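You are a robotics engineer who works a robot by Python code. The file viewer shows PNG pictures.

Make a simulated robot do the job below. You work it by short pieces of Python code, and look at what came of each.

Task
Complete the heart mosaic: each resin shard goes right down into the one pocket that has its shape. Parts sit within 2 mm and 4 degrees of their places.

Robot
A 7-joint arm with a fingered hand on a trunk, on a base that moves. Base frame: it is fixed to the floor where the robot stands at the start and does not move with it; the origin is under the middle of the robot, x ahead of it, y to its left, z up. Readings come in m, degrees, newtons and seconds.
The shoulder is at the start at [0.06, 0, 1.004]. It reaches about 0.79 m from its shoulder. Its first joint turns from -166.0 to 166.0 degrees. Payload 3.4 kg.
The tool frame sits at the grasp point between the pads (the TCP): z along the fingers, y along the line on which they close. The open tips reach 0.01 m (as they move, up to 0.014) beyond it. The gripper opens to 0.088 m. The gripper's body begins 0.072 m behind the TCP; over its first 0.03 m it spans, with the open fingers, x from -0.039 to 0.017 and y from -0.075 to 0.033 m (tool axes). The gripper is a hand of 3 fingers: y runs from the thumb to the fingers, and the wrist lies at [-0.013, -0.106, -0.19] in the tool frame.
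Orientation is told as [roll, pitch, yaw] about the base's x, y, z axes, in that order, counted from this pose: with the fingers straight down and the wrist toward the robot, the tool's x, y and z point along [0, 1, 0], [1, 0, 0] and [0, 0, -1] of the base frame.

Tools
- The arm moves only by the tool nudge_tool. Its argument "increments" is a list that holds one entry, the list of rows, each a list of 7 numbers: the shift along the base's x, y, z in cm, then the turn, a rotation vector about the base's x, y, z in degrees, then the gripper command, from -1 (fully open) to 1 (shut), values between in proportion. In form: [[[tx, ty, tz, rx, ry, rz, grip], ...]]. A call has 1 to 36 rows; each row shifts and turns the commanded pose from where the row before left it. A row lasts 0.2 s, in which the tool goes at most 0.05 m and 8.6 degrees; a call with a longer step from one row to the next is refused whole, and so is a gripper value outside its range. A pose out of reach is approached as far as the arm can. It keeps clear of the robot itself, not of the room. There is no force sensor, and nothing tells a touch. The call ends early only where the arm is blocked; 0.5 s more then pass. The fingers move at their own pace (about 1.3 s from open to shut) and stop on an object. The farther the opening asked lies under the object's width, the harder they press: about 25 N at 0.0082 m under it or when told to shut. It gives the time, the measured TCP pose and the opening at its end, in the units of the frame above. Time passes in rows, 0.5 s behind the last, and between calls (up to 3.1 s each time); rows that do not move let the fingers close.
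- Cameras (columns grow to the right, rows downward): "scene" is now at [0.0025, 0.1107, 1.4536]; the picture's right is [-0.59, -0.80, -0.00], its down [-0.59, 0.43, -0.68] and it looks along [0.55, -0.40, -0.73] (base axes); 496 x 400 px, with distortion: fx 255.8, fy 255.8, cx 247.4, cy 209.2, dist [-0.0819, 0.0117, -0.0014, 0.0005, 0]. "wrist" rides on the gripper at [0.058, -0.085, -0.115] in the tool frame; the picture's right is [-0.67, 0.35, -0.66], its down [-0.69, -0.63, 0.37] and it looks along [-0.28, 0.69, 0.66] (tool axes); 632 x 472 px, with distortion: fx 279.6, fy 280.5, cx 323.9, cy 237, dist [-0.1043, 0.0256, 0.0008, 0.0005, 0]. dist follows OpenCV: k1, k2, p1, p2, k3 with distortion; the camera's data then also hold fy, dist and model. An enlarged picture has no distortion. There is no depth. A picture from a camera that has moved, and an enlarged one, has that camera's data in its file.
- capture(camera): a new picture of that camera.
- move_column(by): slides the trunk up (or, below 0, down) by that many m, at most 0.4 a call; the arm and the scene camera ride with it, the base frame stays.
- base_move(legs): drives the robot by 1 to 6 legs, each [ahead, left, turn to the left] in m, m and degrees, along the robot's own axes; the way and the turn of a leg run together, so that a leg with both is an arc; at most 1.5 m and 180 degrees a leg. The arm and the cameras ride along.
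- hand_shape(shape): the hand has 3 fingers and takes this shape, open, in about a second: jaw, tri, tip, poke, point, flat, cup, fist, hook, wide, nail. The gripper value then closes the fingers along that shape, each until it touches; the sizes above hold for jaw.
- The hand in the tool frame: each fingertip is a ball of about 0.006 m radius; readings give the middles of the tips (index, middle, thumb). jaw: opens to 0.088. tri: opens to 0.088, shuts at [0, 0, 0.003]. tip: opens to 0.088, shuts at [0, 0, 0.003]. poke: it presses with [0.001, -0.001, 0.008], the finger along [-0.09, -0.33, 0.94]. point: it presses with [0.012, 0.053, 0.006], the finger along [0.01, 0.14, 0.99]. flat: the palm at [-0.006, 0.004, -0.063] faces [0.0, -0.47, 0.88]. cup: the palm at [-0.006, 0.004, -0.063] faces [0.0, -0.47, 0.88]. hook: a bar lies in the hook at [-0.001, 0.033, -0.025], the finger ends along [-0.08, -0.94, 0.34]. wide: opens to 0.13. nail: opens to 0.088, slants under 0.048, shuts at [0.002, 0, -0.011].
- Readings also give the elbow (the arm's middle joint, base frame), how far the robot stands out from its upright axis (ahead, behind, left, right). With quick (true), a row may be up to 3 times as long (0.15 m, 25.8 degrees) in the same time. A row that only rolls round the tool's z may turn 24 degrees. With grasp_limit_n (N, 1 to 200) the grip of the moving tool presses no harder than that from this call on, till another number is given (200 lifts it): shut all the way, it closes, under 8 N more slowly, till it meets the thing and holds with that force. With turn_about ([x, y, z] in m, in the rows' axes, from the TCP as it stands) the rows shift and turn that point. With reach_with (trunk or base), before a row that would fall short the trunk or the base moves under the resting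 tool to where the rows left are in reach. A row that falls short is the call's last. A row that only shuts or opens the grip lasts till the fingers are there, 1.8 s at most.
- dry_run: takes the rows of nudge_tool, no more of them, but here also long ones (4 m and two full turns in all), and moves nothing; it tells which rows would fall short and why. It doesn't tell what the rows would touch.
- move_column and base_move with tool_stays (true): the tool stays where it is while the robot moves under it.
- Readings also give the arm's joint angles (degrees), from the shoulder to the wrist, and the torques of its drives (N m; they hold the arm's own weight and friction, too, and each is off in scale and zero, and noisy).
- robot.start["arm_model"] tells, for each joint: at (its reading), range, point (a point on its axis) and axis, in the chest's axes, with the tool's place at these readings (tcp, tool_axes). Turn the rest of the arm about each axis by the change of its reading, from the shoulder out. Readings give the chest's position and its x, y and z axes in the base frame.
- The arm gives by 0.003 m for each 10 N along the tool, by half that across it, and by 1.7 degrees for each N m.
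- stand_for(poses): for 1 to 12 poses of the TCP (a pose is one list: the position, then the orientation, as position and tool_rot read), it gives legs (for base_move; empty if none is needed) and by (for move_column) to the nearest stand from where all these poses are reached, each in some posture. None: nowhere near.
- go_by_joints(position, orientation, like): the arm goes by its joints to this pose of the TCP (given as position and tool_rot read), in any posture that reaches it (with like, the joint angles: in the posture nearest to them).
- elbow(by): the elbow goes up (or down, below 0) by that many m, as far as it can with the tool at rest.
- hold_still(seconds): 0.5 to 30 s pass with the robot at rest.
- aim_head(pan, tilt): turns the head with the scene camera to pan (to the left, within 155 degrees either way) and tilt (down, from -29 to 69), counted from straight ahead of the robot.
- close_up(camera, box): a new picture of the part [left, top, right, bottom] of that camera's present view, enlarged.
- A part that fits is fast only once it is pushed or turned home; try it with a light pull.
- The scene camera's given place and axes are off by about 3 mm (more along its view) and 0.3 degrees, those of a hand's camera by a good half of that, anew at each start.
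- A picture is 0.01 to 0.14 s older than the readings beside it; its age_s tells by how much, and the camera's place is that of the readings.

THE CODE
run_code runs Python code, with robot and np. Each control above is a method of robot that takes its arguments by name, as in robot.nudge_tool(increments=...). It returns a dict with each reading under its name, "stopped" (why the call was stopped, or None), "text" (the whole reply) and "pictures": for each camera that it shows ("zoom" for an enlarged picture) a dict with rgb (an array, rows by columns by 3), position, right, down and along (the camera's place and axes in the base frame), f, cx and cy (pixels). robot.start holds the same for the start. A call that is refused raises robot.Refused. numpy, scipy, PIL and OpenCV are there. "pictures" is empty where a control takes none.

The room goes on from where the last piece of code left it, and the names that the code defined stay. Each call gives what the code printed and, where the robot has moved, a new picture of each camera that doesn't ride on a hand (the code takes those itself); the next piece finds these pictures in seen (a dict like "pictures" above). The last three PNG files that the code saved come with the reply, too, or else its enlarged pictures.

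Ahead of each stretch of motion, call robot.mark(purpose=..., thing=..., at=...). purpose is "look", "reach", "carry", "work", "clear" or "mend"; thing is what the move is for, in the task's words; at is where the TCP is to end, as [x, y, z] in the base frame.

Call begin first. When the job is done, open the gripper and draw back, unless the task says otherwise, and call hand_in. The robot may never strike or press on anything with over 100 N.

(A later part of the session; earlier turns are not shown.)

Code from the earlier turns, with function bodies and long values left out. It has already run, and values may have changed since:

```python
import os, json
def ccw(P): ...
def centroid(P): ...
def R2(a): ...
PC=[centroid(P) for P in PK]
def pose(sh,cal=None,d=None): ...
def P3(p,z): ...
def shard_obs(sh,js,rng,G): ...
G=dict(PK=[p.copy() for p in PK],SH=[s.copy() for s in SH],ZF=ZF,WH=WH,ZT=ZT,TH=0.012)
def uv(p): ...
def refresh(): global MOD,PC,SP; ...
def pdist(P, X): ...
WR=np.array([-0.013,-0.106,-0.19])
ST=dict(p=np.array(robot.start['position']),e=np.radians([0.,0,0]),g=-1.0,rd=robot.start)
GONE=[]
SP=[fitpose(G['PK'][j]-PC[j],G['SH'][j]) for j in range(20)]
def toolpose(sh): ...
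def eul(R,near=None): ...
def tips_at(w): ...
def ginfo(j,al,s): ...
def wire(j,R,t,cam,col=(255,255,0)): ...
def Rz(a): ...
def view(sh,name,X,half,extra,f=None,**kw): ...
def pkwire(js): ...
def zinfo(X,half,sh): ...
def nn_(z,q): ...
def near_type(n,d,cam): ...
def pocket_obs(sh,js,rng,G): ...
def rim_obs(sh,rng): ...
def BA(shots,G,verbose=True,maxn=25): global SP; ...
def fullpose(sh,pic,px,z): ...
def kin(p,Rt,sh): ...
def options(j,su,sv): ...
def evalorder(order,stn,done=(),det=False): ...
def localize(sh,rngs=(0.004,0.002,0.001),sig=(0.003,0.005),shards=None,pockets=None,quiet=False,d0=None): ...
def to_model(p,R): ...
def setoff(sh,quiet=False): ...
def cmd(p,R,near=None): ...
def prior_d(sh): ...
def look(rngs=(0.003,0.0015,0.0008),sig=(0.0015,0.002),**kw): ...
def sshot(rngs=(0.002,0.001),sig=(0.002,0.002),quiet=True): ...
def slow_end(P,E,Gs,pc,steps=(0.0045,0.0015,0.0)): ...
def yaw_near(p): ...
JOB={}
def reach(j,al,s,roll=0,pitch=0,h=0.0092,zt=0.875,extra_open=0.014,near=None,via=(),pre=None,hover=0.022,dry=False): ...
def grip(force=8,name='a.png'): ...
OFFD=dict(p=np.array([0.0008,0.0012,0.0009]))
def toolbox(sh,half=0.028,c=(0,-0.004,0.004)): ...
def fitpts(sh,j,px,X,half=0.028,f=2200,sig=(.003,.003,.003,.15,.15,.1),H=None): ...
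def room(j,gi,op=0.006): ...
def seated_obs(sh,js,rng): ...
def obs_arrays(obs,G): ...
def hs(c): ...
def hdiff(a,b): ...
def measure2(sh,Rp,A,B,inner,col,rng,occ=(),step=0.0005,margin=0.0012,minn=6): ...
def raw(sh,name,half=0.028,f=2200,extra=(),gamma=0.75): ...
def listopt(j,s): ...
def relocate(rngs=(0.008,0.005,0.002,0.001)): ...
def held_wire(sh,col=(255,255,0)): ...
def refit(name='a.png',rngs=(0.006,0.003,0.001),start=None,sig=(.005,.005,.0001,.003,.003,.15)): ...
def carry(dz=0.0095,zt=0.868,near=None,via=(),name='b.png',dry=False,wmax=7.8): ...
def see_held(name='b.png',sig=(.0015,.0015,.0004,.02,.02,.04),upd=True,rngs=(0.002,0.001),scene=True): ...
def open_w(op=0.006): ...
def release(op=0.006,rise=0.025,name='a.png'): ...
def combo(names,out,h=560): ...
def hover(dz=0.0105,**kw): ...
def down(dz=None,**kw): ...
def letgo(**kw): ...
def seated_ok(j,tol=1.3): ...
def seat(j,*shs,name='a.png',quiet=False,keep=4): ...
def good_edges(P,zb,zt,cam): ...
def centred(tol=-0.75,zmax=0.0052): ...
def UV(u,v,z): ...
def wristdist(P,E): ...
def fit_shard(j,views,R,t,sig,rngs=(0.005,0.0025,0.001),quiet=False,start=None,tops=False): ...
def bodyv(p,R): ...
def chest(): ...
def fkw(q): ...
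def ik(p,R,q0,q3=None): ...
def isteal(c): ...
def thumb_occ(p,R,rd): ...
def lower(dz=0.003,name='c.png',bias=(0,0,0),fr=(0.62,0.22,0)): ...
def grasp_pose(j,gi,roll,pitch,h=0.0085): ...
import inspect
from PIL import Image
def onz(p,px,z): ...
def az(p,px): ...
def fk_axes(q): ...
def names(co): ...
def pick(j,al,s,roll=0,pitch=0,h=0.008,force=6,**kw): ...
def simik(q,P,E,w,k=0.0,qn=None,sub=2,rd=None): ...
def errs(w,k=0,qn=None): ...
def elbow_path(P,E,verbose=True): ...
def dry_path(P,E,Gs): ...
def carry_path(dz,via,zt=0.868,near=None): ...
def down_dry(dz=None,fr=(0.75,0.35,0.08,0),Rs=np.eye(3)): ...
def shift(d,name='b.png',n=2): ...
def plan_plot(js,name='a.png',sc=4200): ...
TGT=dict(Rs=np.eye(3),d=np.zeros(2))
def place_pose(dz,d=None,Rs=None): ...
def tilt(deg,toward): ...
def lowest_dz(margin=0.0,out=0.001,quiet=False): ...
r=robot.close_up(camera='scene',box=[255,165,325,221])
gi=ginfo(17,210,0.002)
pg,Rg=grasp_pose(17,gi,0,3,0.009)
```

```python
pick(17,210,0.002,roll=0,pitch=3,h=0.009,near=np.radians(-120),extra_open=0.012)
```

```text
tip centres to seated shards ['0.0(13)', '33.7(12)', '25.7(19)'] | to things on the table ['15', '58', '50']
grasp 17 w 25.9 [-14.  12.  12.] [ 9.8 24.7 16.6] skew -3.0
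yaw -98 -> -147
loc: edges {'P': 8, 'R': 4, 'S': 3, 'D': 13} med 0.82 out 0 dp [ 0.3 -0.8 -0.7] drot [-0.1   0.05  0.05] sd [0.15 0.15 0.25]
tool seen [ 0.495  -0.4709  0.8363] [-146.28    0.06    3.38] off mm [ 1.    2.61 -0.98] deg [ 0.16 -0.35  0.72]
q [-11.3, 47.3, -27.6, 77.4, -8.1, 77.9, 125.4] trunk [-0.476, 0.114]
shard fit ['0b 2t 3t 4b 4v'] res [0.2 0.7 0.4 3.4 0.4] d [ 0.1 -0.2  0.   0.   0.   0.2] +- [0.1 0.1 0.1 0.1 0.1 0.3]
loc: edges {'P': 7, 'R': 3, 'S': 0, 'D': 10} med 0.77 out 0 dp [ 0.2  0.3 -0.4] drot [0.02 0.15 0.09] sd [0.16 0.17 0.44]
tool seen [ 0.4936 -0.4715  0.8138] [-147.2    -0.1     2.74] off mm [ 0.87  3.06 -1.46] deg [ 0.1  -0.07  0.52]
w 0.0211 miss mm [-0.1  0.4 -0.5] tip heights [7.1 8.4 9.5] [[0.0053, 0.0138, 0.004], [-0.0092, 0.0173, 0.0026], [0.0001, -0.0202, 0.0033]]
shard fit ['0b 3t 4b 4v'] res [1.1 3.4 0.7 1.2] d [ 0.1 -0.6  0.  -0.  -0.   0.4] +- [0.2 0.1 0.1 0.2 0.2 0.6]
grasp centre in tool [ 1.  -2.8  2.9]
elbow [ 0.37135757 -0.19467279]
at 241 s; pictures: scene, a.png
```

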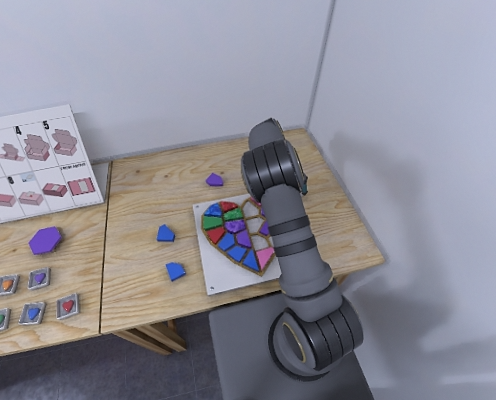

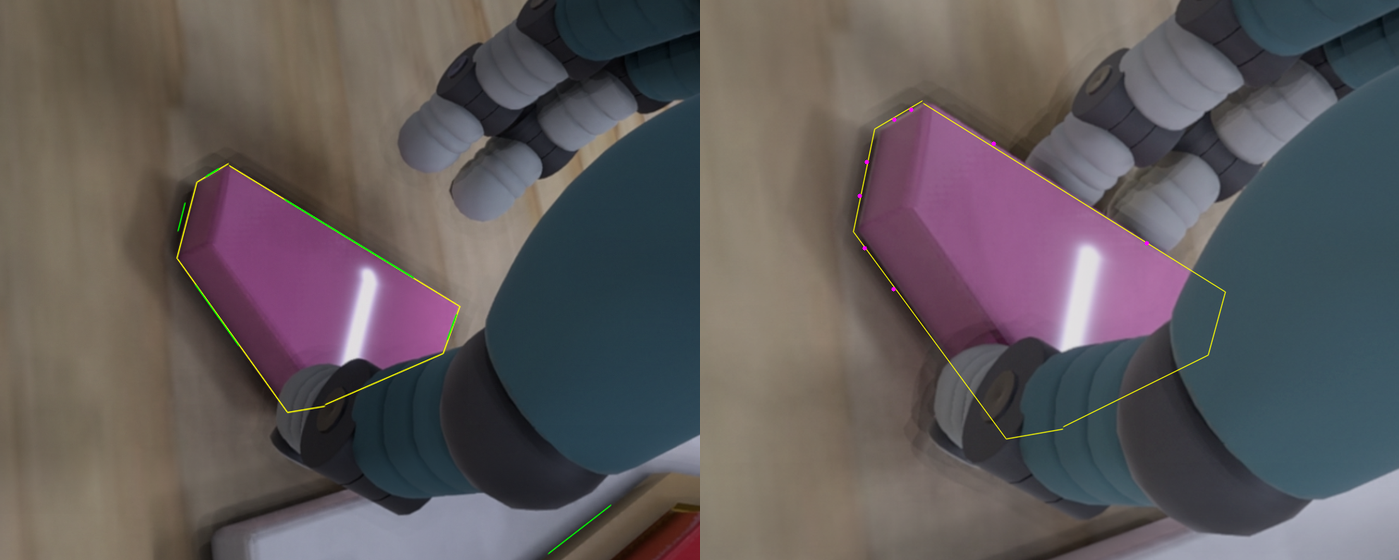

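```python
refit('t3.png',rngs=(0.0015,0.0008),sig=(.002,.002,.001,.01,.01,.05),start=np.zeros(6)); os.remove('t3.png')
TGT['Rs']=tilt(8,215); print(lowest_dz(-0.0005)); OFFD['p']=np.array([0,0.002,-0.001])
if carry(dz=0.0155,dry=True,near=np.radians(-140))>-0.44: sh=hover(dz=0.0155,near=np.radians(-140)); print(lowest_dz(-0.0005))
```

```text
shard fit ['0b 3t 4b 4v'] res [1.  2.6 0.8 1.3] d [ 0.7 -0.5  0.9 -0.1 -0.2  0.3] +- [0.6 0.2 0.8 0.6 0.6 0.6]
grasp centre in tool [ 1.2 -3.4  2.1]
tips over shard foot [6.3 7.6 8.5] lowest dz [6.4 5.4 6.4] corner heights [7.3 8.9 5.9 4.4 5.3]
0.006384798924719449
yaw -148 -> -151 12 rows
every row is in reach
elbow foreseen: end [ 0.231 -0.194] z 1.252 min v -0.198 min z 1.148 q [-31.  11. -28. 128. -12.  65. 147.] wrist dist 0.316..0.490
yaw -148 -> -151 12 rows
q [-31.3, 11.2, -28.5, 127.6, -11.8, 64.1, 147.0] elbow [0.1823, -0.2362, 1.2513] trunk [-0.476, 0.114]
loc: edges {'P': 13, 'R': 5, 'S': 0, 'D': 20} med 0.89 out 3 dp [0.6 0.  0.3] drot [-0.07  0.19 -0.04] sd [0.11 0.15 0.08]
tool seen [ 0.3601 -0.3341  0.8404] [-150.16   -0.87   10.59] off mm [-1.33  0.89 -1.66] deg [-0.15 -0.09  0.37]
as held: mm [-1.33 -1.13 14.84] deg [ 4.46 -6.62  0.38]
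shard fit ['0b 3t 4b 4v', '0t 1b 1v 2b 3t 3v'] res [0.1 1.3 0.9 0.5 1.4 1.3 0.4 0.8 0.7 0.3] d [-1.2  0.4 -0.5 -0.3 -1.2 -1.8] +- [0.2 0.2 0.2 0.9 1.1 0.3]
shard to pocket mm [-2.5  -0.68 14.21] deg [ 4.3  -7.76 -1.46] gaps [ 3.08  1.01 -0.64 -2.36  2.29]
w 0.0199 tips over floor [18.8 19.5 25.8]
tips over shard foot [6.9 8.1 8.9] lowest dz [5.6 4.7 5.9] corner heights [6.8 8.4 5.4 3.9 4.9]
0.005892147009261495
at 244 s; pictures: scene, a.png
```

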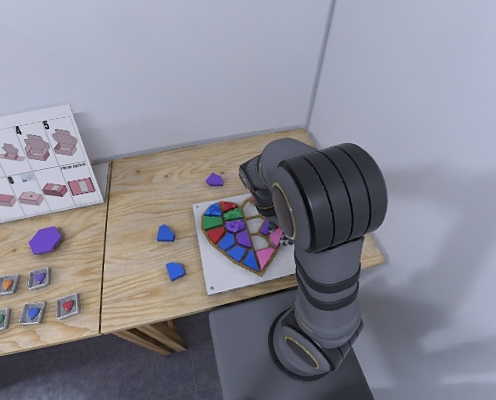

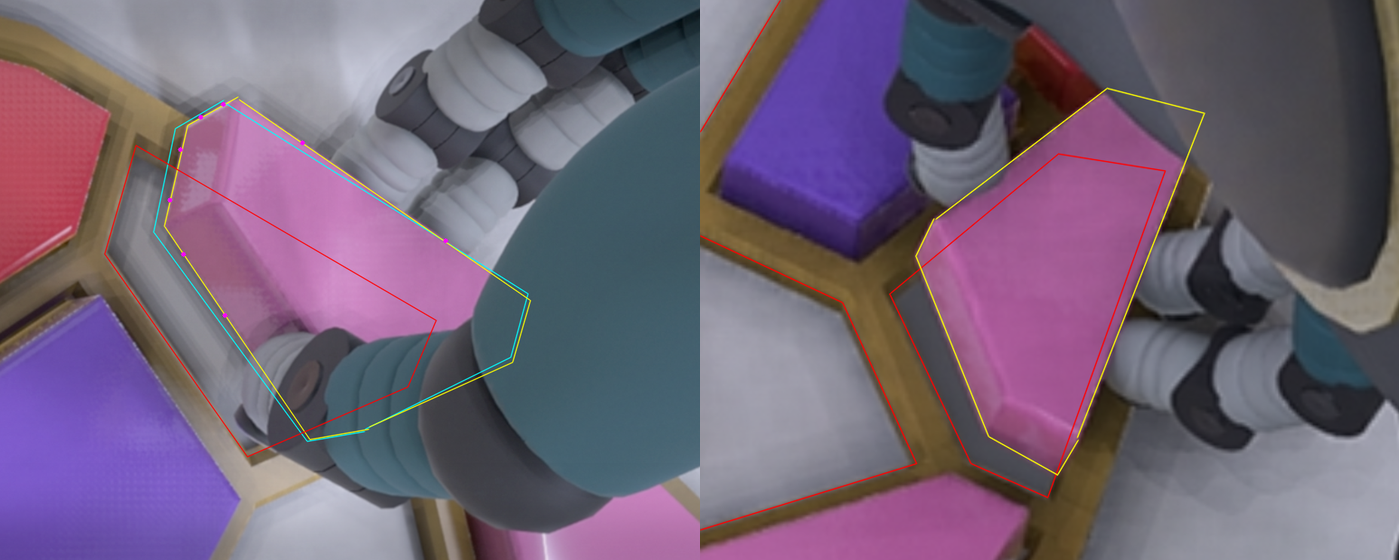

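```python
sh=down(dz=0.0062)
if centred(tol=-0.45,zmax=0.0078): letgo(op=0.006); TGT['Rs']=np.eye(3)
```

```text
loc: edges {'P': 12, 'R': 5, 'S': 0, 'D': 20} med 1.02 out 1 dp [-0.4 -0.1 -0.8] drot [-0.    0.12 -0.03] sd [0.1  0.14 0.08]
tool seen [ 0.3642 -0.3337  0.833 ] [-148.81   -1.69    9.99] off mm [-0.04  0.66 -1.02] deg [ 0.04 -0.31  0.34]
as held: mm [ 1.33 -0.19  6.86] deg [ 4.78 -6.78 -0.04]
shard fit ['0b 3t 4b 4v', '0t 1b 1v 2b 3t 3v'] res [0.1 1.5 2.7 0.2 1.2 0.7 0.5 0.6 1.8 0.7] d [-0.  -0.  -0.1  0.3 -0.3 -0. ] +- [0.2 0.1 0.2 0.7 0.8 0.3]
shard to pocket mm [ 1.31 -0.21  6.72] deg [ 5.12 -7.05 -0.07] gaps [-0.5   0.63  1.55  1.5  -0.57]
w 0.0199 tips over floor [11.5 12.4 18.2]
NOT centred -0.5714323748576833
at 245 s; pictures: scene, b.png
```

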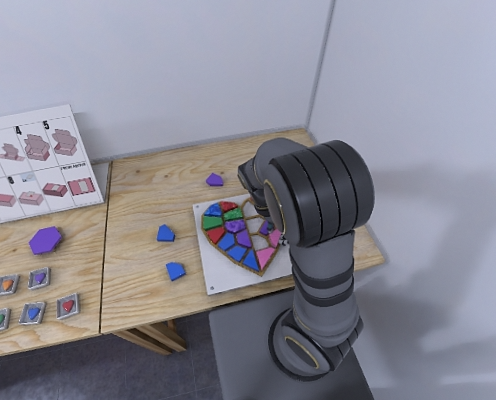

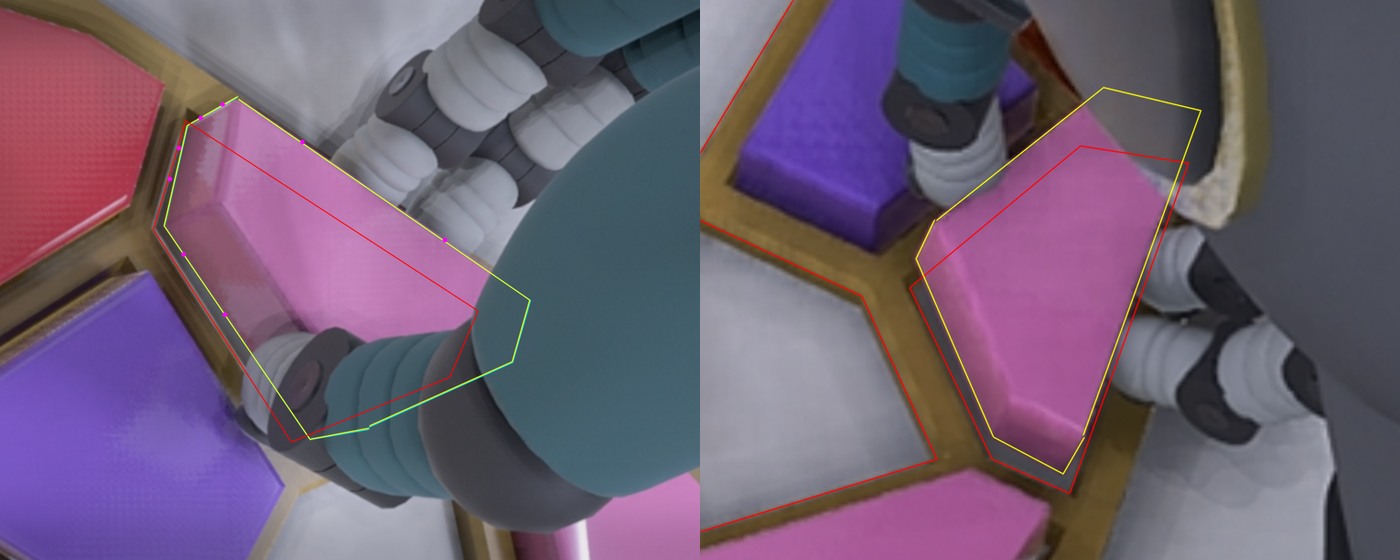

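```python
sh=shift([-0.0011,0.0001,-0.0005])
if centred(tol=-0.6,zmax=0.0078): letgo(op=0.006); TGT['Rs']=np.eye(3)
```

```text
loc: edges {'P': 12, 'R': 5, 'S': 0, 'D': 19} med 1.0 out 1 dp [-1.   0.3 -1. ] drot [-0.04  0.09 -0.1 ] sd [0.1  0.14 0.08]
tool seen [ 0.3623 -0.3328  0.8324] [-148.8    -1.68   10.02] off mm [-0.82  1.48 -1.08] deg [ 0.05 -0.34  0.35]
as held: mm [-0.56  0.71  6.16] deg [ 5.12 -7.08 -0.06]
shard fit ['0b 3t 4b 4v', '0t 1b 1v 2b 3t 3v'] res [0.1 0.8 0.3 0.1 0.8 1.  0.4 1.2 1.  0.9] d [-0.1 -0.   0.5 -0.5  1.   0. ] +- [0.2 0.1 0.2 0.7 0.8 0.3]
shard to pocket mm [-0.74  0.63  6.6 ] deg [ 4.64 -6.11 -0.01] gaps [ 1.21  0.05 -0.34  0.55  1.56]
w 0.021 tips over floor [11.8 11.8 17.7]
loc: edges {'P': 11, 'R': 5, 'S': 0, 'D': 21} med 0.89 out 1 dp [ 0.3  0.  -0.6] drot [-0.03  0.19 -0.12] sd [0.13 0.17 0.1 ]
tool seen [ 0.3621 -0.332   0.8579] [-148.8    -1.64   10.05] off mm [-1.01  2.31 -0.59] deg [ 0.03 -0.38  0.34]
shard fit ['0t 1v', '1v 2t 3t 4v'] res [0.2 0.1 1.  0.2 0.2 0.5] d [-0.  -0.4  0.1  1.3 -1.4  0.1] +- [0.2 0.2 0.2 1.4 1.2 0.3]
seat 17 corner heights [ 0.2  0.8  0.1 -0.2 -0.2] +-0.2 | flat fit [-0.18 -0.6 ] 0.1 deg edges 6 res med 0.2 max 1.2 min gap 0.02
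at 248 s; pictures: scene, c.png
```

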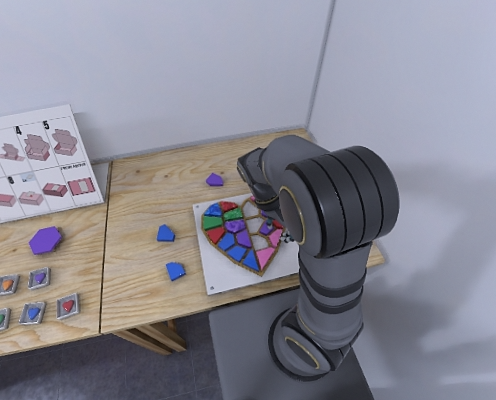

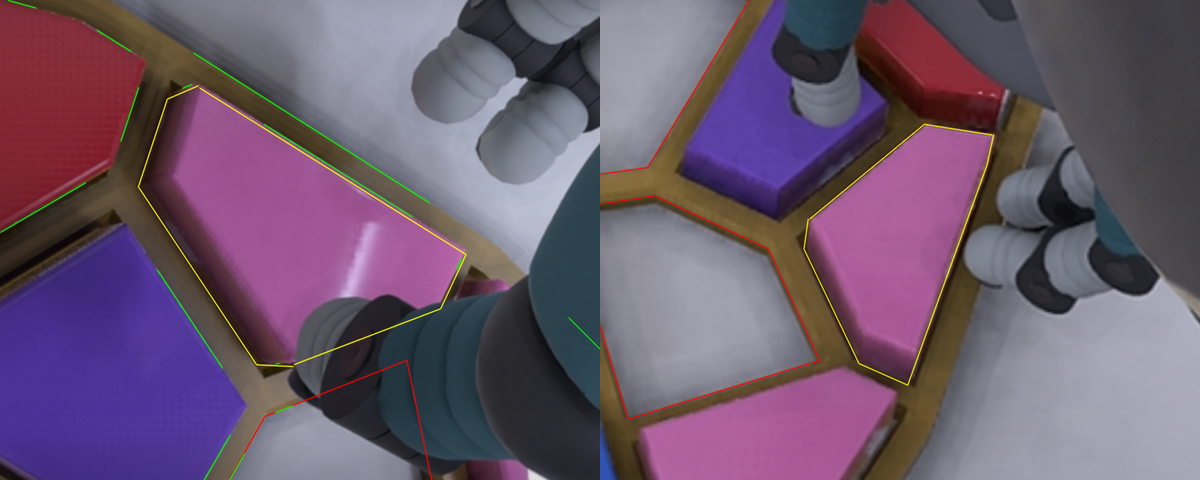

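```python
listopt(10,'B2'); listopt(15,'B2'); listopt(3,'B2')
def place_eval(j,al,s,roll,pitch,h=0.008,Rs=np.eye(3),dz=0.004):
    gi=ginfo(j,al,s); pg,Rg=grasp_pose(j,gi,roll,pitch,h); R1=Rz(SP[j][2]); t1=P3(SP[j][:2],G['ZT']); HR=Rg.T@R1; Ht=Rg.T@(t1-pg)
    Rt=Rs@HR.T; pp=P3(PC[j],G['ZF']+dz)-Rt@Ht; e=eul(Rt,0)
    y=np.array([np.cos(gi['al']),np.sin(gi['al'])]); off=abs(np.cross(y,gi['c']-centroid(MOD[j])))
    print(j,al,s,'roll',roll,'pitch',pitch,'w %.1f'%(gi['w']*1e3),gi['angs'],gi['e'],'com %.1f'%(off*1e3),'tips',(((pg+(tips_at(gi['w'])@Rg.T))[:,2]-G['ZT'])*1e3).round(1),'wd %.3f'%wristdist([pp],[e])[0],'wrist',uv(pp+Rt@WR).round(3))
for al,s,roll,pitch in [(337,0.002,-20,0),(340,0.004,-16,3),(340,0.004,-20,2),(343,0.005,-16,3),(343,0.005,-20,3),(346,0.006,-20,3),(346,0.008,-20,3),(337,0.002,-14,3),(340,0.005,-14,4),(11,-0.002,8,0),(355,0.011,14,3)]:
    place_eval(10,al,s,roll,pitch)
```

```text
10 B2 [(((15,), (3,)), 10.7, 'al-23 s2 a13 e6 r-20 p0'), (((8,), (13,)), 11.0, 'al-122 s0 a22 e10 r0 p0'), (((13,), (3,)), 11.1, 'al11 s-2 a22 e5 r8 p0'), (((13,), (8,)), 11.2, 'al57 s4 a22 e4 r0 p0'), (((6,), (8,)), 15.3, 'al96 s-4 a18 e4 r-8 p0')]
15 B2 [(((17,), (14,)), 2.0, 'al77 s0 a5 e7 r0 p0'), (((17,), (14, 18)), 3.7, 'al84 s6 a6 e8 r0 p0'), (((14,), (17,)), 6.0, 'al-99 s-4 a3 e5 r0 p0'), (((14, 18), (17,)), 8.6, 'al-90 s-8 a12 e5 r-8 p0'), (((13,), (14,)), 13.7, 'al102 s-6 a24 e5 r0 p0')]
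3 B2 [(((6,), (5,)), 4.5, 'al72 s8 a8 e6 r0 p0'), (((2,), (5,)), 5.8, 'al93 s0 a15 e7 r0 p0'), (((6,), ()), 8.5, 'al45 s-8 a18 e5 r0 p0'), (((), (6,)), 13.3, 'al-131 s4 a15 e2 r-8 p0'), (((6,), (1, 5)), 13.7, 'al54 s4 a23 e2 r0 p0')]
10 337 0.002 roll -20 pitch 0 w 50.2 [ 6. 13. 13.] [ 5.8 19.   8.2] com 2.0 tips [ 6.2 10.9  8.8] wd 0.252 wrist [ 0.392 -0.131]
10 340 0.004 roll -16 pitch 3 w 49.4 [ 3. 10. 10.] [ 6.  15.6 11.8] com 4.0 tips [ 6.1  9.8 11.5] wd 0.252 wrist [ 0.396 -0.149]
10 340 0.004 roll -20 pitch 2 w 49.4 [ 3. 10. 10.] [ 6.  15.6 11.8] com 4.0 tips [ 6.1 10.8 10.8] wd 0.254 wrist [ 0.394 -0.135]
10 343 0.005 roll -16 pitch 3 w 48.9 [-0.  7.  7.] [ 5.2 13.2 14.3] com 5.0 tips [ 6.1  9.8 11.4] wd 0.248 wrist [ 0.393 -0.152]
10 343 0.005 roll -20 pitch 3 w 48.9 [-0.  7.  7.] [ 5.2 13.2 14.3] com 5.0 tips [ 6.1 10.7 11.8] wd 0.253 wrist [ 0.394 -0.139]
10 346 0.006 roll -20 pitch 3 w 48.6 [-3.  4.  4.] [ 4.4 10.8 16.7] com 6.0 tips [ 6.1 10.7 11.8] wd 0.248 wrist [ 0.391 -0.143]
10 346 0.008 roll -20 pitch 3 w 48.4 [-3.  4.  4.] [ 6.4  8.8 18.7] com 8.0 tips [ 6.1 10.7 11.8] wd 0.249 wrist [ 0.391 -0.141]
10 337 0.002 roll -14 pitch 3 w 50.2 [ 6. 13. 13.] [ 5.8 19.   8.2] com 2.0 tips [ 6.1  9.3 11.3] wd 0.252 wrist [ 0.398 -0.153]
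10 340 0.005 roll -14 pitch 4 w 49.3 [ 3. 10. 10.] [ 7.  14.6 12.8] com 5.0 tips [ 6.   9.2 12.3] wd 0.253 wrist [ 0.399 -0.155]
10 11 -0.002 roll 8 pitch 0 w 40.3 [ 24. -21. -21.] [13.8  6.4 20.2] com 2.0 tips [9.1 6.9 9. ] wd 0.261 wrist [ 0.408 -0.285]
10 355 0.011 roll 14 pitch 3 w 48.5 [-12.  -5.  -5.] [ 4.2  1.6 15.6] com 11.0 tips [ 9.7  6.1 12.2] wd 0.246 wrist [ 0.396 -0.266]
at 248 s; pictures: none, as the robot has not moved
```

```python
OFFD['p']=np.array([-0.0002,0.0012,-0.0005])
place_eval(10,340,0.005,-18,1.8); place_eval(10,340,0.005,-18,1.8,Rs=tilt(2,340)); room(10,ginfo(10,340,0.005))
reach(10,340,0.005,roll=-18,pitch=1.8,h=0.008,dry=True)
```

```text
10 340 0.005 roll -18 pitch 1.8 w 49.3 [ 3. 10. 10.] [ 7.  14.6 12.8] com 5.0 tips [ 6.1 10.3 10.4] wd 0.251 wrist [ 0.393 -0.141]
10 340 0.005 roll -18 pitch 1.8 w 49.3 [ 3. 10. 10.] [ 7.  14.6 12.8] com 5.0 tips [ 6.1 10.3 10.4] wd 0.257 wrist [ 0.4   -0.142]
tip centres to seated shards ['14.9(13)', '22.5(5)', '19.6(6)'] | to things on the table ['54', '107', '119']
grasp 10 w 49.3 [ 3. 10. 10.] [ 7.  14.6 12.8] skew -2.4
yaw -149 -> 54
every row is in reach
elbow foreseen: end [ 0.262 -0.173] z 1.237 min v -0.199 min z 1.237 q [-18.  19.  19. 121. -20.   2. -19.] wrist dist 0.303..0.343
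at 248 s; pictures: scene
```

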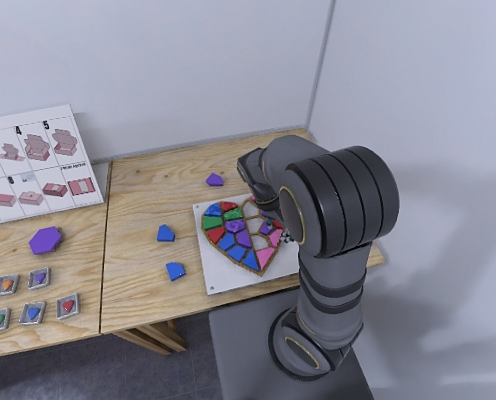

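```python
def poses_for(j,al,s,roll,pitch,h=0.008,Rs=np.eye(3),dz=0.008):
    gi=ginfo(j,al,s); pg,Rg=grasp_pose(j,gi,roll,pitch,h); R1=Rz(SP[j][2]); t1=P3(SP[j][:2],G['ZT']); HR=Rg.T@R1; Ht=Rg.T@(t1-pg)
    Rt=Rs@HR.T; pp=P3(PC[j],G['ZF']+dz)-Rt@Ht; return (pg,eul(Rg,yaw_near(pg))),(pp,eul(Rt,yaw_near(pp)))
def simseq(seq,q=None,cur=None,verbose=True):
    q=np.radians(ST['rd']['joint angles']) if q is None else q; cur=cur or (ST['p'],ST['e']); mv=0
    for nm,(p,e),*via in seq:
        K=[cur,(P3(cur[0],0.868),cur[1])]+list(via)+[(P3(p,0.868),e),(p,e)]; P=[];E=[]
        for (p0,e0),(p1,e1) in zip(K[:-1],K[1:]):
            n=max(3,int(max(np.linalg.norm(p1-p0)/0.015,np.abs(e1-e0).max()/0.06)))
            for f in np.linspace(0,1,n+1)[1:]: P.append(p0*(1-f)+p1*f); E.append(e0*(1-f)+e1*f)
        q,el_=simik(q,P,E,np.ones(7)); U=np.array([uv(x) for x in el_]); wd=wristdist(P,E); cur=(p,e); mv=min(mv,U[:,1].min())
        if verbose: print(nm,'yaw %.0f'%np.degrees(e[0]),'elbow',U[-1].round(3),'min v %.3f'%U[:,1].min(),'q',np.degrees(q).round(0),'wd %.3f..%.3f end %.3f'%(wd.min(),wd.max(),wd[-1]),'err %.1f'%(1e3*np.linalg.norm(fkw(q)[0]-p)))
    return mv
a10,b10=poses_for(10,340,0.005,-18,1.8,Rs=tilt(2,340)); a15,b15=poses_for(15,79,0,0,0); a3,b3=poses_for(3,72,0.008,0,0)
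simseq([('pick10',a10),('place10',b10),('pick15',a15),('place15',b15),('pick3',a3),('place3',b3)])
a15r,b15r=poses_for(15,261,-0.004,0,0); a3r,b3r=poses_for(3,45,-0.008,0,0)
simseq([('pick10',a10),('place10',b10),('pick15',a15r),('place15',b15r),('pick3',a3r),('place3',b3r)])
simseq([('pick10',a10),('place10',b10),('pick3',a3),('place3',b3),('pick15',a15),('place15',b15)])
```

```text
pick10 yaw 54 elbow [ 0.27  -0.158] min v -0.200 q [-26.  22.  11. 122. -27.  -2. -10.] wd 0.319..0.346 end 0.341 err 0.0
place10 yaw -20 elbow [ 0.201 -0.2  ] min v -0.216 q [-32.   3. -14. 141. -72.  28.  83.] wd 0.258..0.346 end 0.258 err 0.0
pick15 yaw 92 elbow [ 0.351 -0.335] min v -0.359 q [-141.  -58. -102.  126.  -40.   32.  -46.] wd 0.225..0.329 end 0.324 err 0.0
place15 yaw 79 elbow [ 0.177 -0.463] min v -0.463 q [-87. -69. -91. 132. -39.  57. -69.] wd 0.290..0.329 end 0.297 err 0.0
pick3 yaw -64 elbow [ 0.394 -0.261] min v -0.462 q [-164.  -63. -126.   74.  -89.   77.  110.] wd 0.298..0.503 end 0.500 err 48.4
place3 yaw 72 elbow [ 0.256 -0.46 ] min v -0.460 q [-106.  -84.  -89.  109.  -55.   66.  -56.] wd 0.361..0.503 end 0.389 err 3.1
pick10 yaw 54 elbow [ 0.27  -0.158] min v -0.200 q [-26.  22.  11. 122. -27.  -2. -10.] wd 0.319..0.346 end 0.341 err 0.0
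place10 yaw -20 elbow [ 0.201 -0.2  ] min v -0.216 q [-32.   3. -14. 141. -72.  28.  83.] wd 0.258..0.346 end 0.258 err 0.0
pick15 yaw -86 elbow [ 0.244 -0.081] min v -0.216 q [-57.  31.   3. 106. -29.  73. 150.] wd 0.259..0.405 end 0.401 err 0.0
place15 yaw -99 elbow [ 0.211 -0.186] min v -0.203 q [-38.   7. -13. 138. -39.  58. 140.] wd 0.274..0.405 end 0.274 err 0.0
pick3 yaw -91 elbow [ 0.373 -0.118] min v -0.203 q [-27.  58. -10.  58. -29.  73. 111.] wd 0.275..0.535 end 0.532 err 0.1
place3 yaw 45 elbow [ 0.24  -0.404] min v -0.404 q [ 74.  48.  72. 118. -20.  31. -57.] wd 0.338..0.535 end 0.355 err 0.0
pick10 yaw 54 elbow [ 0.27  -0.158] min v -0.200 q [-26.  22.  11. 122. -27.  -2. -10.] wd 0.319..0.346 end 0.341 err 0.0
place10 yaw -20 elbow [ 0.201 -0.2  ] min v -0.216 q [-32.   3. -14. 141. -72.  28.  83.] wd 0.258..0.346 end 0.258 err 0.0
pick3 yaw -64 elbow [ 0.354 -0.119] min v -0.216 q [-29.  51. -14.  73. -33.  51.  94.] wd 0.259..0.503 end 0.500 err 0.1
place3 yaw 72 elbow [ 0.259 -0.424] min v -0.424 q [ 71.  59.  75. 109. -24.  52. -76.] wd 0.361..0.503 end 0.389 err 0.0
pick15 yaw 92 elbow [ 0.34  -0.314] min v -0.423 q [ 36.  50.  73. 126. -23.  28. -59.] wd 0.324..0.392 end 0.324 err 0.0
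place15 yaw 79 elbow [ 0.181 -0.44 ] min v -0.440 q [ 92.  57.  85. 132. -26.  51. -79.] wd 0.290..0.329 end 0.297 err 0.0
at 248 s; pictures: none, as the robot has not moved
```

```python
pick(10,340,0.005,roll=-18,pitch=1.8,h=0.008)
```

```text
tip centres to seated shards ['14.9(13)', '22.5(5)', '19.6(6)'] | to things on the table ['54', '107', '119']
grasp 10 w 49.3 [ 3. 10. 10.] [ 7.  14.6 12.8] skew -2.4
yaw -149 -> 54
loc: edges {'P': 0, 'R': 0, 'S': 10, 'D': 0} med 0.44 out 0 dp [ 0.4 -1.  -0.3] drot [-0.01 -0.09  0.07] sd [0.31 0.25 0.16]
tool seen [ 0.5174 -0.0534  0.8355] [ 53.99 -18.29   2.27] off mm [ 1.13  2.82 -0.77] deg [-0.55  0.04  0.16]
q [-19.6, 19.9, 18.1, 120.1, -22.7, 2.8, -15.9] trunk [-0.476, 0.114]
shard fit ['0t 0v 1t 2t 3b 3v 4b'] res [0.6 0.1 0.6 0.5 0.5 0.1 0.6] d [-0.1  0.1 -0.   0.   0.   0.1] +- [0.1 0.1 0.1 0.1 0.1 0.3]
few edges
tool seen [ 0.516  -0.0559  0.8138] [ 54.03 -17.7    1.97] off mm [ 1.03  1.94 -0.75] deg [-0.51  0.38  0.33]
w 0.045 miss mm [-0.1 -0.9  0. ] tip heights [ 7.  10.6 10.2] [[0.0047, 0.026, 0.0026], [-0.0094, 0.0271, 0.0032], [-0.0003, -0.0315, 0.0029]]
shard fit ['2t 3b 3v 4b'] res [2.  0.6 0.2 1.2] d [-1.2  0.8 -0.   0.   0.1 -1.7] +- [0.1 0.2 0.1 0.2 0.2 0.4]
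grasp centre in tool [ 0.9 -3.5  2.8]
elbow [ 0.27251745 -0.16557019]
at 257 s; pictures: scene, a.png
```

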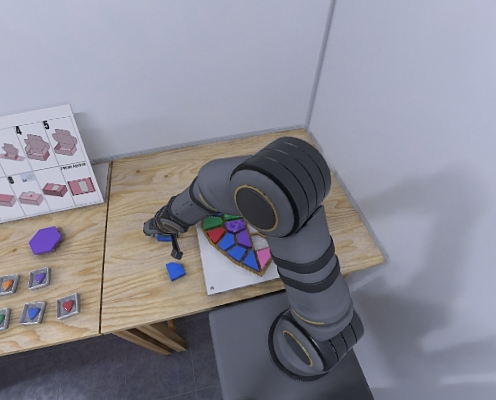

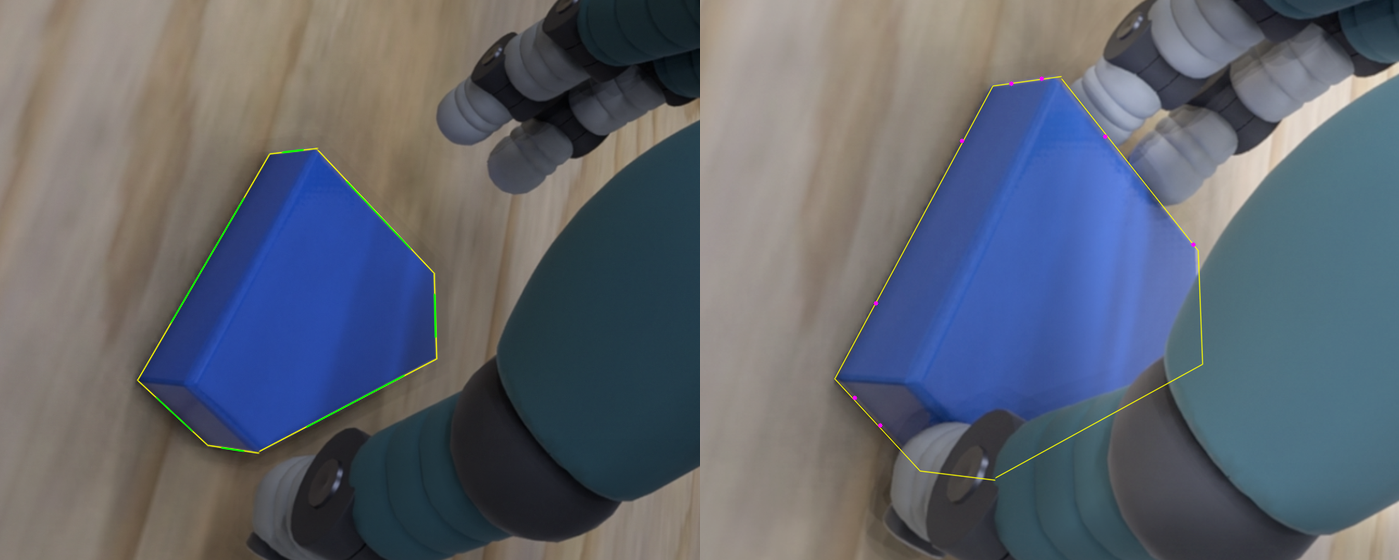

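```python
TGT['Rs']=tilt(1.5,340); print(lowest_dz(-0.0005)); OFFD['p']=np.array([0,0.0015,-0.001])
carry(dz=0.0135,dry=True); sh=hover(dz=0.0135); print(lowest_dz(-0.0005)); down_dry()
```

```text
tips over shard foot [ 7.  10.7 10.2] lowest dz [3.8 0.2 0.1] corner heights [4.6 3.5 3.2 3.4 4.6]
0.003828981876552969
yaw 54 -> -18 16 rows
every row is in reach
elbow foreseen: end [ 0.193 -0.204] z 1.261 min v -0.220 min z 1.233 q [-48.   1. -31. 142. -72.  27.  80.] wrist dist 0.254..0.338
yaw 54 -> -18 16 rows
q [-46.3, 2.1, -29.2, 141.4, -70.3, 26.4, 78.4] elbow [0.1442, -0.2386, 1.261] trunk [-0.476, 0.114]
loc: edges {'P': 13, 'R': 9, 'S': 7, 'D': 38} med 0.66 out 2 dp [-0.5 -1.3 -0.3] drot [ 0.07 -0.05 -0.02] sd [0.06 0.06 0.03]
tool seen [ 0.4348 -0.2966  0.8411] [-17.67 -17.67   3.79] off mm [ 0.27  1.69 -0.23] deg [0.1  0.41 0.49]
as held: mm [ 0.23  0.19 14.28] deg [0.6  1.82 0.49]
no shard edges
shard to pocket mm [ 0.23  0.19 14.28] deg [0.6  1.82 0.49] gaps [0.73 0.59 0.25 0.2  0.63]
w 0.0 tips over floor [22.2 26.1 24.6]
tips over shard foot [ 8.  11.9 10.2] lowest dz [ 2.2 -1.6  0.8] corner heights [3.7 2.7 2.4 2.5 3.8]
0.003
tips over shard foot [ 8.  11.9 10.2] lowest dz [ 2.2 -1.6  0.8] corner heights [3.7 2.7 2.4 2.5 3.8]
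[-18.6 -17.6   1.5]
every row is in reach
elbow foreseen: end [ 0.2   -0.197] z 1.260 min v -0.204 min z 1.260 q [-47.   4. -29. 144. -82.  26.  92.] wrist dist 0.247..0.248
at 261 s; pictures: scene, a.png
```

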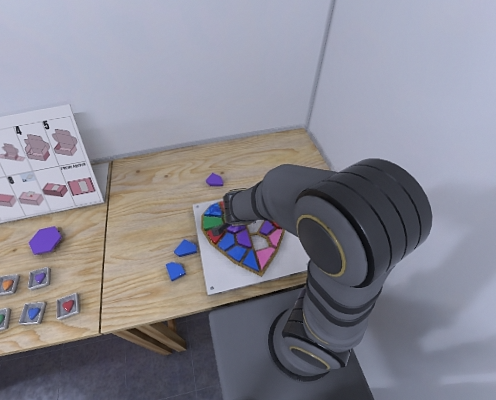

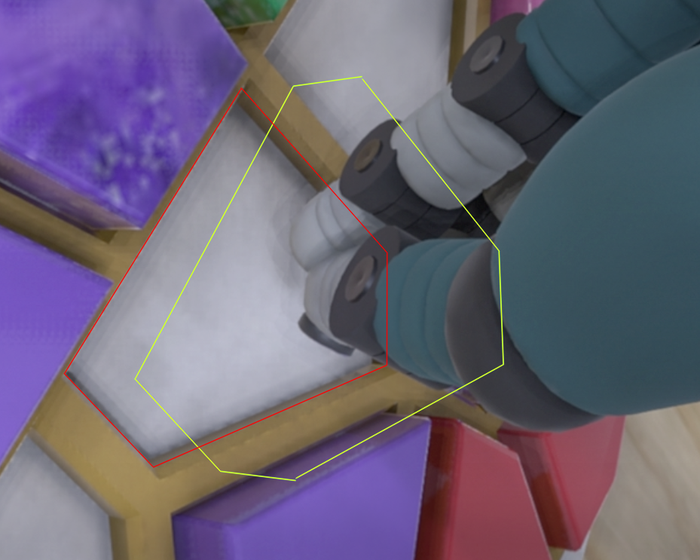

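```python
z=robot.close_up(camera='scene',box=[150,222,230,288])['pictures']['zoom']; Image.fromarray(z['rgb']).resize((992,788),Image.BICUBIC).save('a.png'); ZD=z
```

```text
at 261 s; pictures: a.png
```

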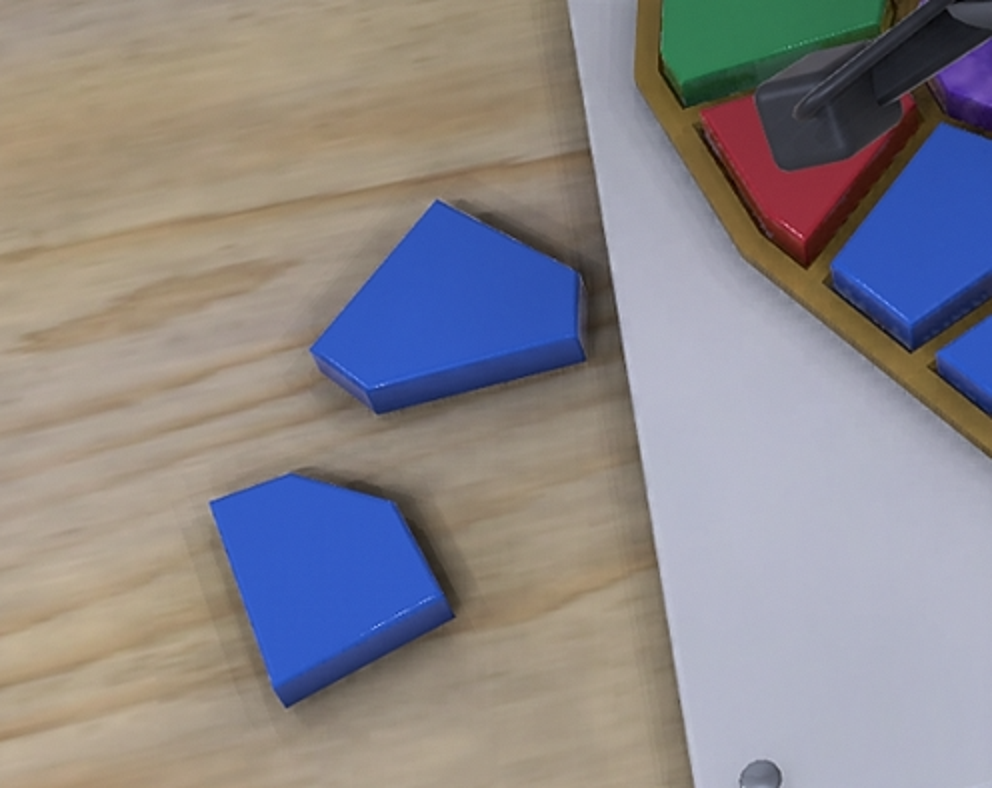

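```python
px=(np.array([(436,201),(580,276),(577,337),(370,391),(311,350)])+0.5)/2-0.5
X=ccw(onz(ZD,px,G['ZT']+G['TH'])[:,:2]); print('edges seen',(np.linalg.norm(np.roll(X,-1,0)-X,axis=1)*1e3).round(1)); M=MOD[10]; print('model',(np.linalg.norm(np.roll(M,-1,0)-M,axis=1)*1e3).round(1))
def kab(A,B):
    a=A-A.mean(0); b=B-B.mean(0); th=np.arctan2((a[:,0]*b[:,1]-a[:,1]*b[:,0]).sum(),(a*b).sum()); t=B.mean(0)-R2(th)@A.mean(0); return np.sqrt(np.mean((A@R2(th).T+t-B)**2))*1e3,th,t
for nm,Mm in (('upright',M),('flipped',ccw(M*[1,-1]))):
    b=min([kab(np.roll(Mm,k,0),X) for k in range(5)],key=lambda t:t[0]); print(nm,'rms %.2f'%b[0],'yaw %.1f'%np.degrees(b[1]),b[2],uv(P3(b[2],0)))
```

```text
edges seen [18.6 48.2 16.  42.2 45.9]
model [49.  17.5 41.6 46.6 18.7]
upright rms 0.48 yaw -44.8 [ 0.45377075 -0.09044858] [0.46267777 0.00425716]
flipped rms 2.56 yaw 28.2 [ 0.45364942 -0.0912765 ] [0.46272831 0.00342192]
at 261 s; pictures: none, as the robot has not moved
```

```python
shg=JOB['grip']; p_,R_=toolpose(shg)
R1,t1,inf=fit_shard(10,[(shg,pose(shg),thumb_occ(p_,R_,shg['rd']))],Rz(SP[10][2]),P3(SP[10][:2],G['ZT']),(.005,.005,.003,.03,.03,.1),(0.003,0.0015,0.001))
T=((p_+np.array(shg['rd']['fingertips'])@R_.T)-t1)@R1; print('tips in shard frame',(T*1e3).round(1),'dist to edge',[round(float(pdist(MOD[10],t[None,:2])[0][0]*1e3),1) for t in T]); print((MOD[10]*1e3).round(1))
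raw(shg,'a.png',0.038,1800,extra=wire(10,R1,t1,pose(shg)[1]))
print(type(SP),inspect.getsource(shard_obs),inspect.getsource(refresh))
```

```text
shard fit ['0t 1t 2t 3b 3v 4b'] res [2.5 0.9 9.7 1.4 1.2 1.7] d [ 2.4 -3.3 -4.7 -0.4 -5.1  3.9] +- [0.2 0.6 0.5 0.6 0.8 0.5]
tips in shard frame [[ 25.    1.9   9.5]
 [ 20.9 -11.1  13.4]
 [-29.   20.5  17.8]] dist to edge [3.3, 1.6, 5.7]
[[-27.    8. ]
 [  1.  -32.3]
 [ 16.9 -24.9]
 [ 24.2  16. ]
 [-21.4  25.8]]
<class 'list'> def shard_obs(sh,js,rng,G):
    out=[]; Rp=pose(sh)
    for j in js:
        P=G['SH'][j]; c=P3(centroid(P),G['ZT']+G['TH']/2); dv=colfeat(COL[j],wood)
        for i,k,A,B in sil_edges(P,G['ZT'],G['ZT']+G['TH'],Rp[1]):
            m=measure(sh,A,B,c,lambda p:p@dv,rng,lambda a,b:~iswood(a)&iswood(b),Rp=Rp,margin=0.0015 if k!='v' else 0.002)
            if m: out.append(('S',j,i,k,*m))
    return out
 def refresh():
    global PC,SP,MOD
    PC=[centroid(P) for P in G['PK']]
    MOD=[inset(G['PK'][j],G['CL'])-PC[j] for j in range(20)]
at 261 s; pictures: a.png
```

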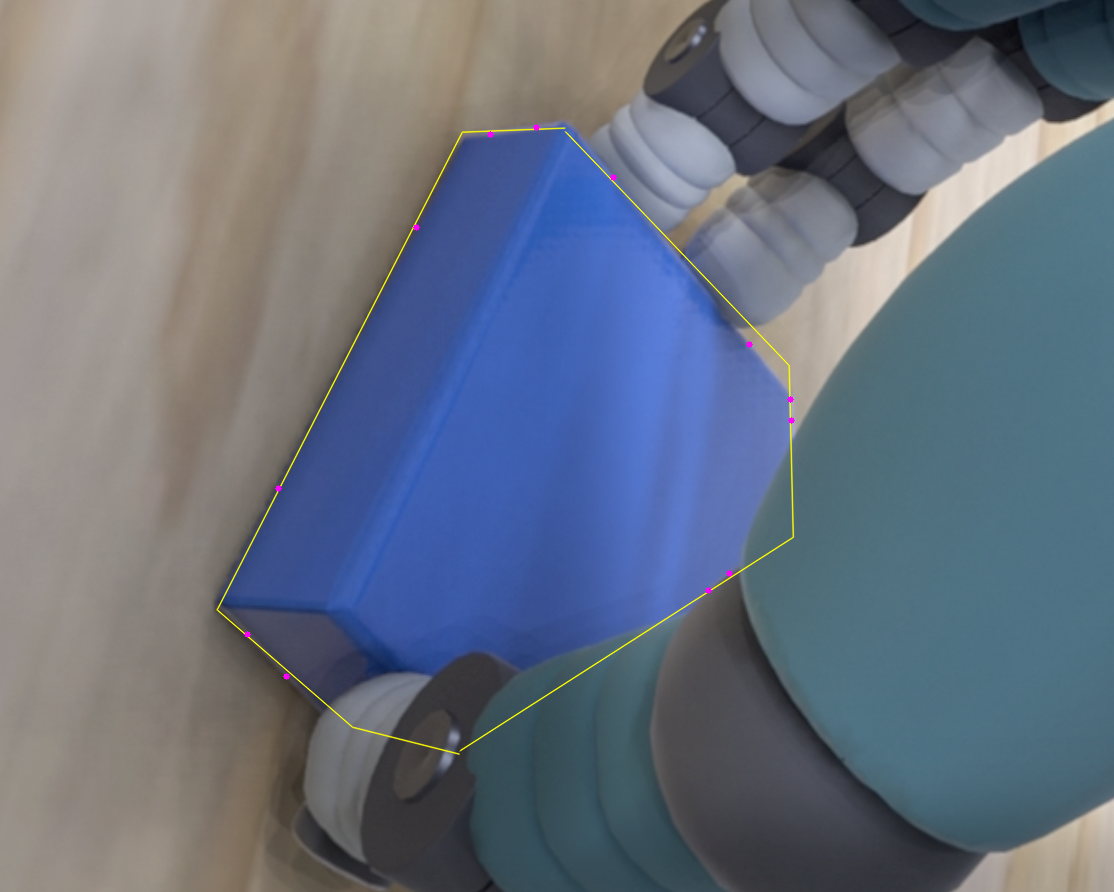

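```python
b=min([kab(np.roll(M,k,0),X) for k in range(5)],key=lambda t:t[0]); SP[10]=np.array([*b[2],b[1]]); G['SH'][10]=MOD[10]@R2(b[1]).T+b[2]
s_=sshot(quiet=False)
R1,t1,inf=fit_shard(10,[(s_,pose(s_),[])],Rz(SP[10][2]),P3(SP[10][:2],G['ZT']),[.004,.004,.0001,.001,.001,.08],(0.004,0.002,0.001))
if inf is None or len(inf['r'])<4: print('need wider tiles')
SP[10]=np.array([t1[0],t1[1],np.arctan2(R1[1,0],R1[0,0])]); G['SH'][10]=MOD[10]@R2(SP[10][2]).T+SP[10][:2]; GONE.remove(10); print(SP[10])
s_=sshot(quiet=False)
for j in (10,15,3):
    R1,t1,inf=fit_shard(j,[(s_,pose(s_),[])],Rz(SP[j][2]),P3(SP[j][:2],G['ZT']),[.004,.004,.0001,.001,.001,.08],(0.003,0.0015,0.001))
    if j==10: SP[10]=np.array([t1[0],t1[1],np.arctan2(R1[1,0],R1[0,0])]); G['SH'][10]=MOD[10]@R2(SP[10][2]).T+SP[10][:2]
view(s_,'a.png',P3(SP[10][:2],G['ZT']),0.08,wire(10,Rz(SP[10][2]),P3(SP[10][:2],G['ZT']),pose(s_)[1]),f=3500,obs=False)
for al,s,roll,pitch in [(337,0.003,-10,0),(340,0.004,-10,0),(340,0.005,-10,0),(343,0.006,-10,0),(337,0.003,-12,0),(340,0.004,-12,0),(340,0.004,-8,0)]:
    place_eval(10,al,s,roll,pitch,h=0.0075,Rs=tilt(4.5,340)); room(10,ginfo(10,al,s))
```

```text
loc: edges {'P': 8, 'R': 8, 'S': 15, 'D': 24} med 0.51 out 0 dp [-0.4 -0.8 -0.3] drot [ 0.06 -0.01 -0.02] sd [0.75 0.6  0.26]
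shard fit ['0b 2t 3t'] res [0.3 0.2 0.3] d [ 1.7 -6.4 -0.  -0.   0.  -0.1] +- [0.1 0.1 0.1 0.1 0.1 0.4]
need wider tiles
[ 0.45047208 -0.09623815 -0.7849657 ]
loc: edges {'P': 8, 'R': 8, 'S': 21, 'D': 24} med 0.51 out 1 dp [-0.4 -0.7 -0.2] drot [ 0.05 -0.   -0.02] sd [0.73 0.58 0.25]
shard fit ['0b 2t 3t'] res [0.3 0.2 0.3] d [-0. -0. -0. -0.  0. -0.] +- [0.1 0.1 0.1 0.1 0.1 0.4]
shard fit ['0b 0v 1t 1v 2t 3t 4t'] res [0.4 0.3 0.8 0.4 0.5 0.7 0.9] d [-0.1  0.1  0.   0.   0.   0.2] +- [0.1 0.1 0.1 0.1 0.1 0.3]
shard fit ['0t 1t 2t 3b 3v 4b'] res [0.2 0.4 0.2 0.5 0.3 0.3] d [ 0.4 -0.2 -0.  -0.  -0.   0.1] +- [0.1 0.1 0.1 0.1 0.1 0.4]
10 337 0.003 roll -10 pitch 0 w 50.1 [ 6. 13. 13.] [ 6.8 18.   9.2] com 3.0 tips [6.4 8.6 8. ] wd 0.253 wrist [ 0.401 -0.165]
tip centres to seated shards ['14.7(13)', '26.0(5)', '16.0(6)'] | to things on the table ['12', '15', '4']
10 340 0.004 roll -10 pitch 0 w 49.4 [ 3. 10. 10.] [ 6.  15.6 11.8] com 4.0 tips [6.4 8.6 8. ] wd 0.250 wrist [ 0.399 -0.169]
tip centres to seated shards ['13.9(13)', '23.6(5)', '18.6(6)'] | to things on the table ['11', '17', '6']
10 340 0.005 roll -10 pitch 0 w 49.3 [ 3. 10. 10.] [ 7.  14.6 12.8] com 5.0 tips [6.4 8.6 8. ] wd 0.250 wrist [ 0.399 -0.168]
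tip centres to seated shards ['14.9(13)', '22.5(5)', '19.6(6)'] | to things on the table ['12', '17', '7']
10 343 0.006 roll -10 pitch 0 w 48.8 [-0.  7.  7.] [ 6.2 12.2 15.3] com 6.0 tips [6.4 8.6 8. ] wd 0.248 wrist [ 0.397 -0.173]
tip centres to seated shards ['14.1(13)', '20.2(5)', '22.2(6)'] | to things on the table ['11', '19', '9']
10 337 0.003 roll -12 pitch 0 w 50.1 [ 6. 13. 13.] [ 6.8 18.   9.2] com 3.0 tips [6.2 9.  8. ] wd 0.256 wrist [ 0.402 -0.158]
tip centres to seated shards ['14.7(13)', '26.0(5)', '16.0(6)'] | to things on the table ['12', '15', '4']
10 340 0.004 roll -12 pitch 0 w 49.4 [ 3. 10. 10.] [ 6.  15.6 11.8] com 4.0 tips [6.2 9.  8. ] wd 0.252 wrist [ 0.4   -0.163]
tip centres to seated shards ['13.9(13)', '23.6(5)', '18.6(6)'] | to things on the table ['11', '17', '6']
10 340 0.004 roll -8 pitch 0 w 49.4 [ 3. 10. 10.] [ 6.  15.6 11.8] com 4.0 tips [6.6 8.4 8.1] wd 0.248 wrist [ 0.398 -0.176]
tip centres to seated shards ['13.9(13)', '23.6(5)', '18.6(6)'] | to things on the table ['11', '17', '6']
at 261 s; pictures: a.png
```

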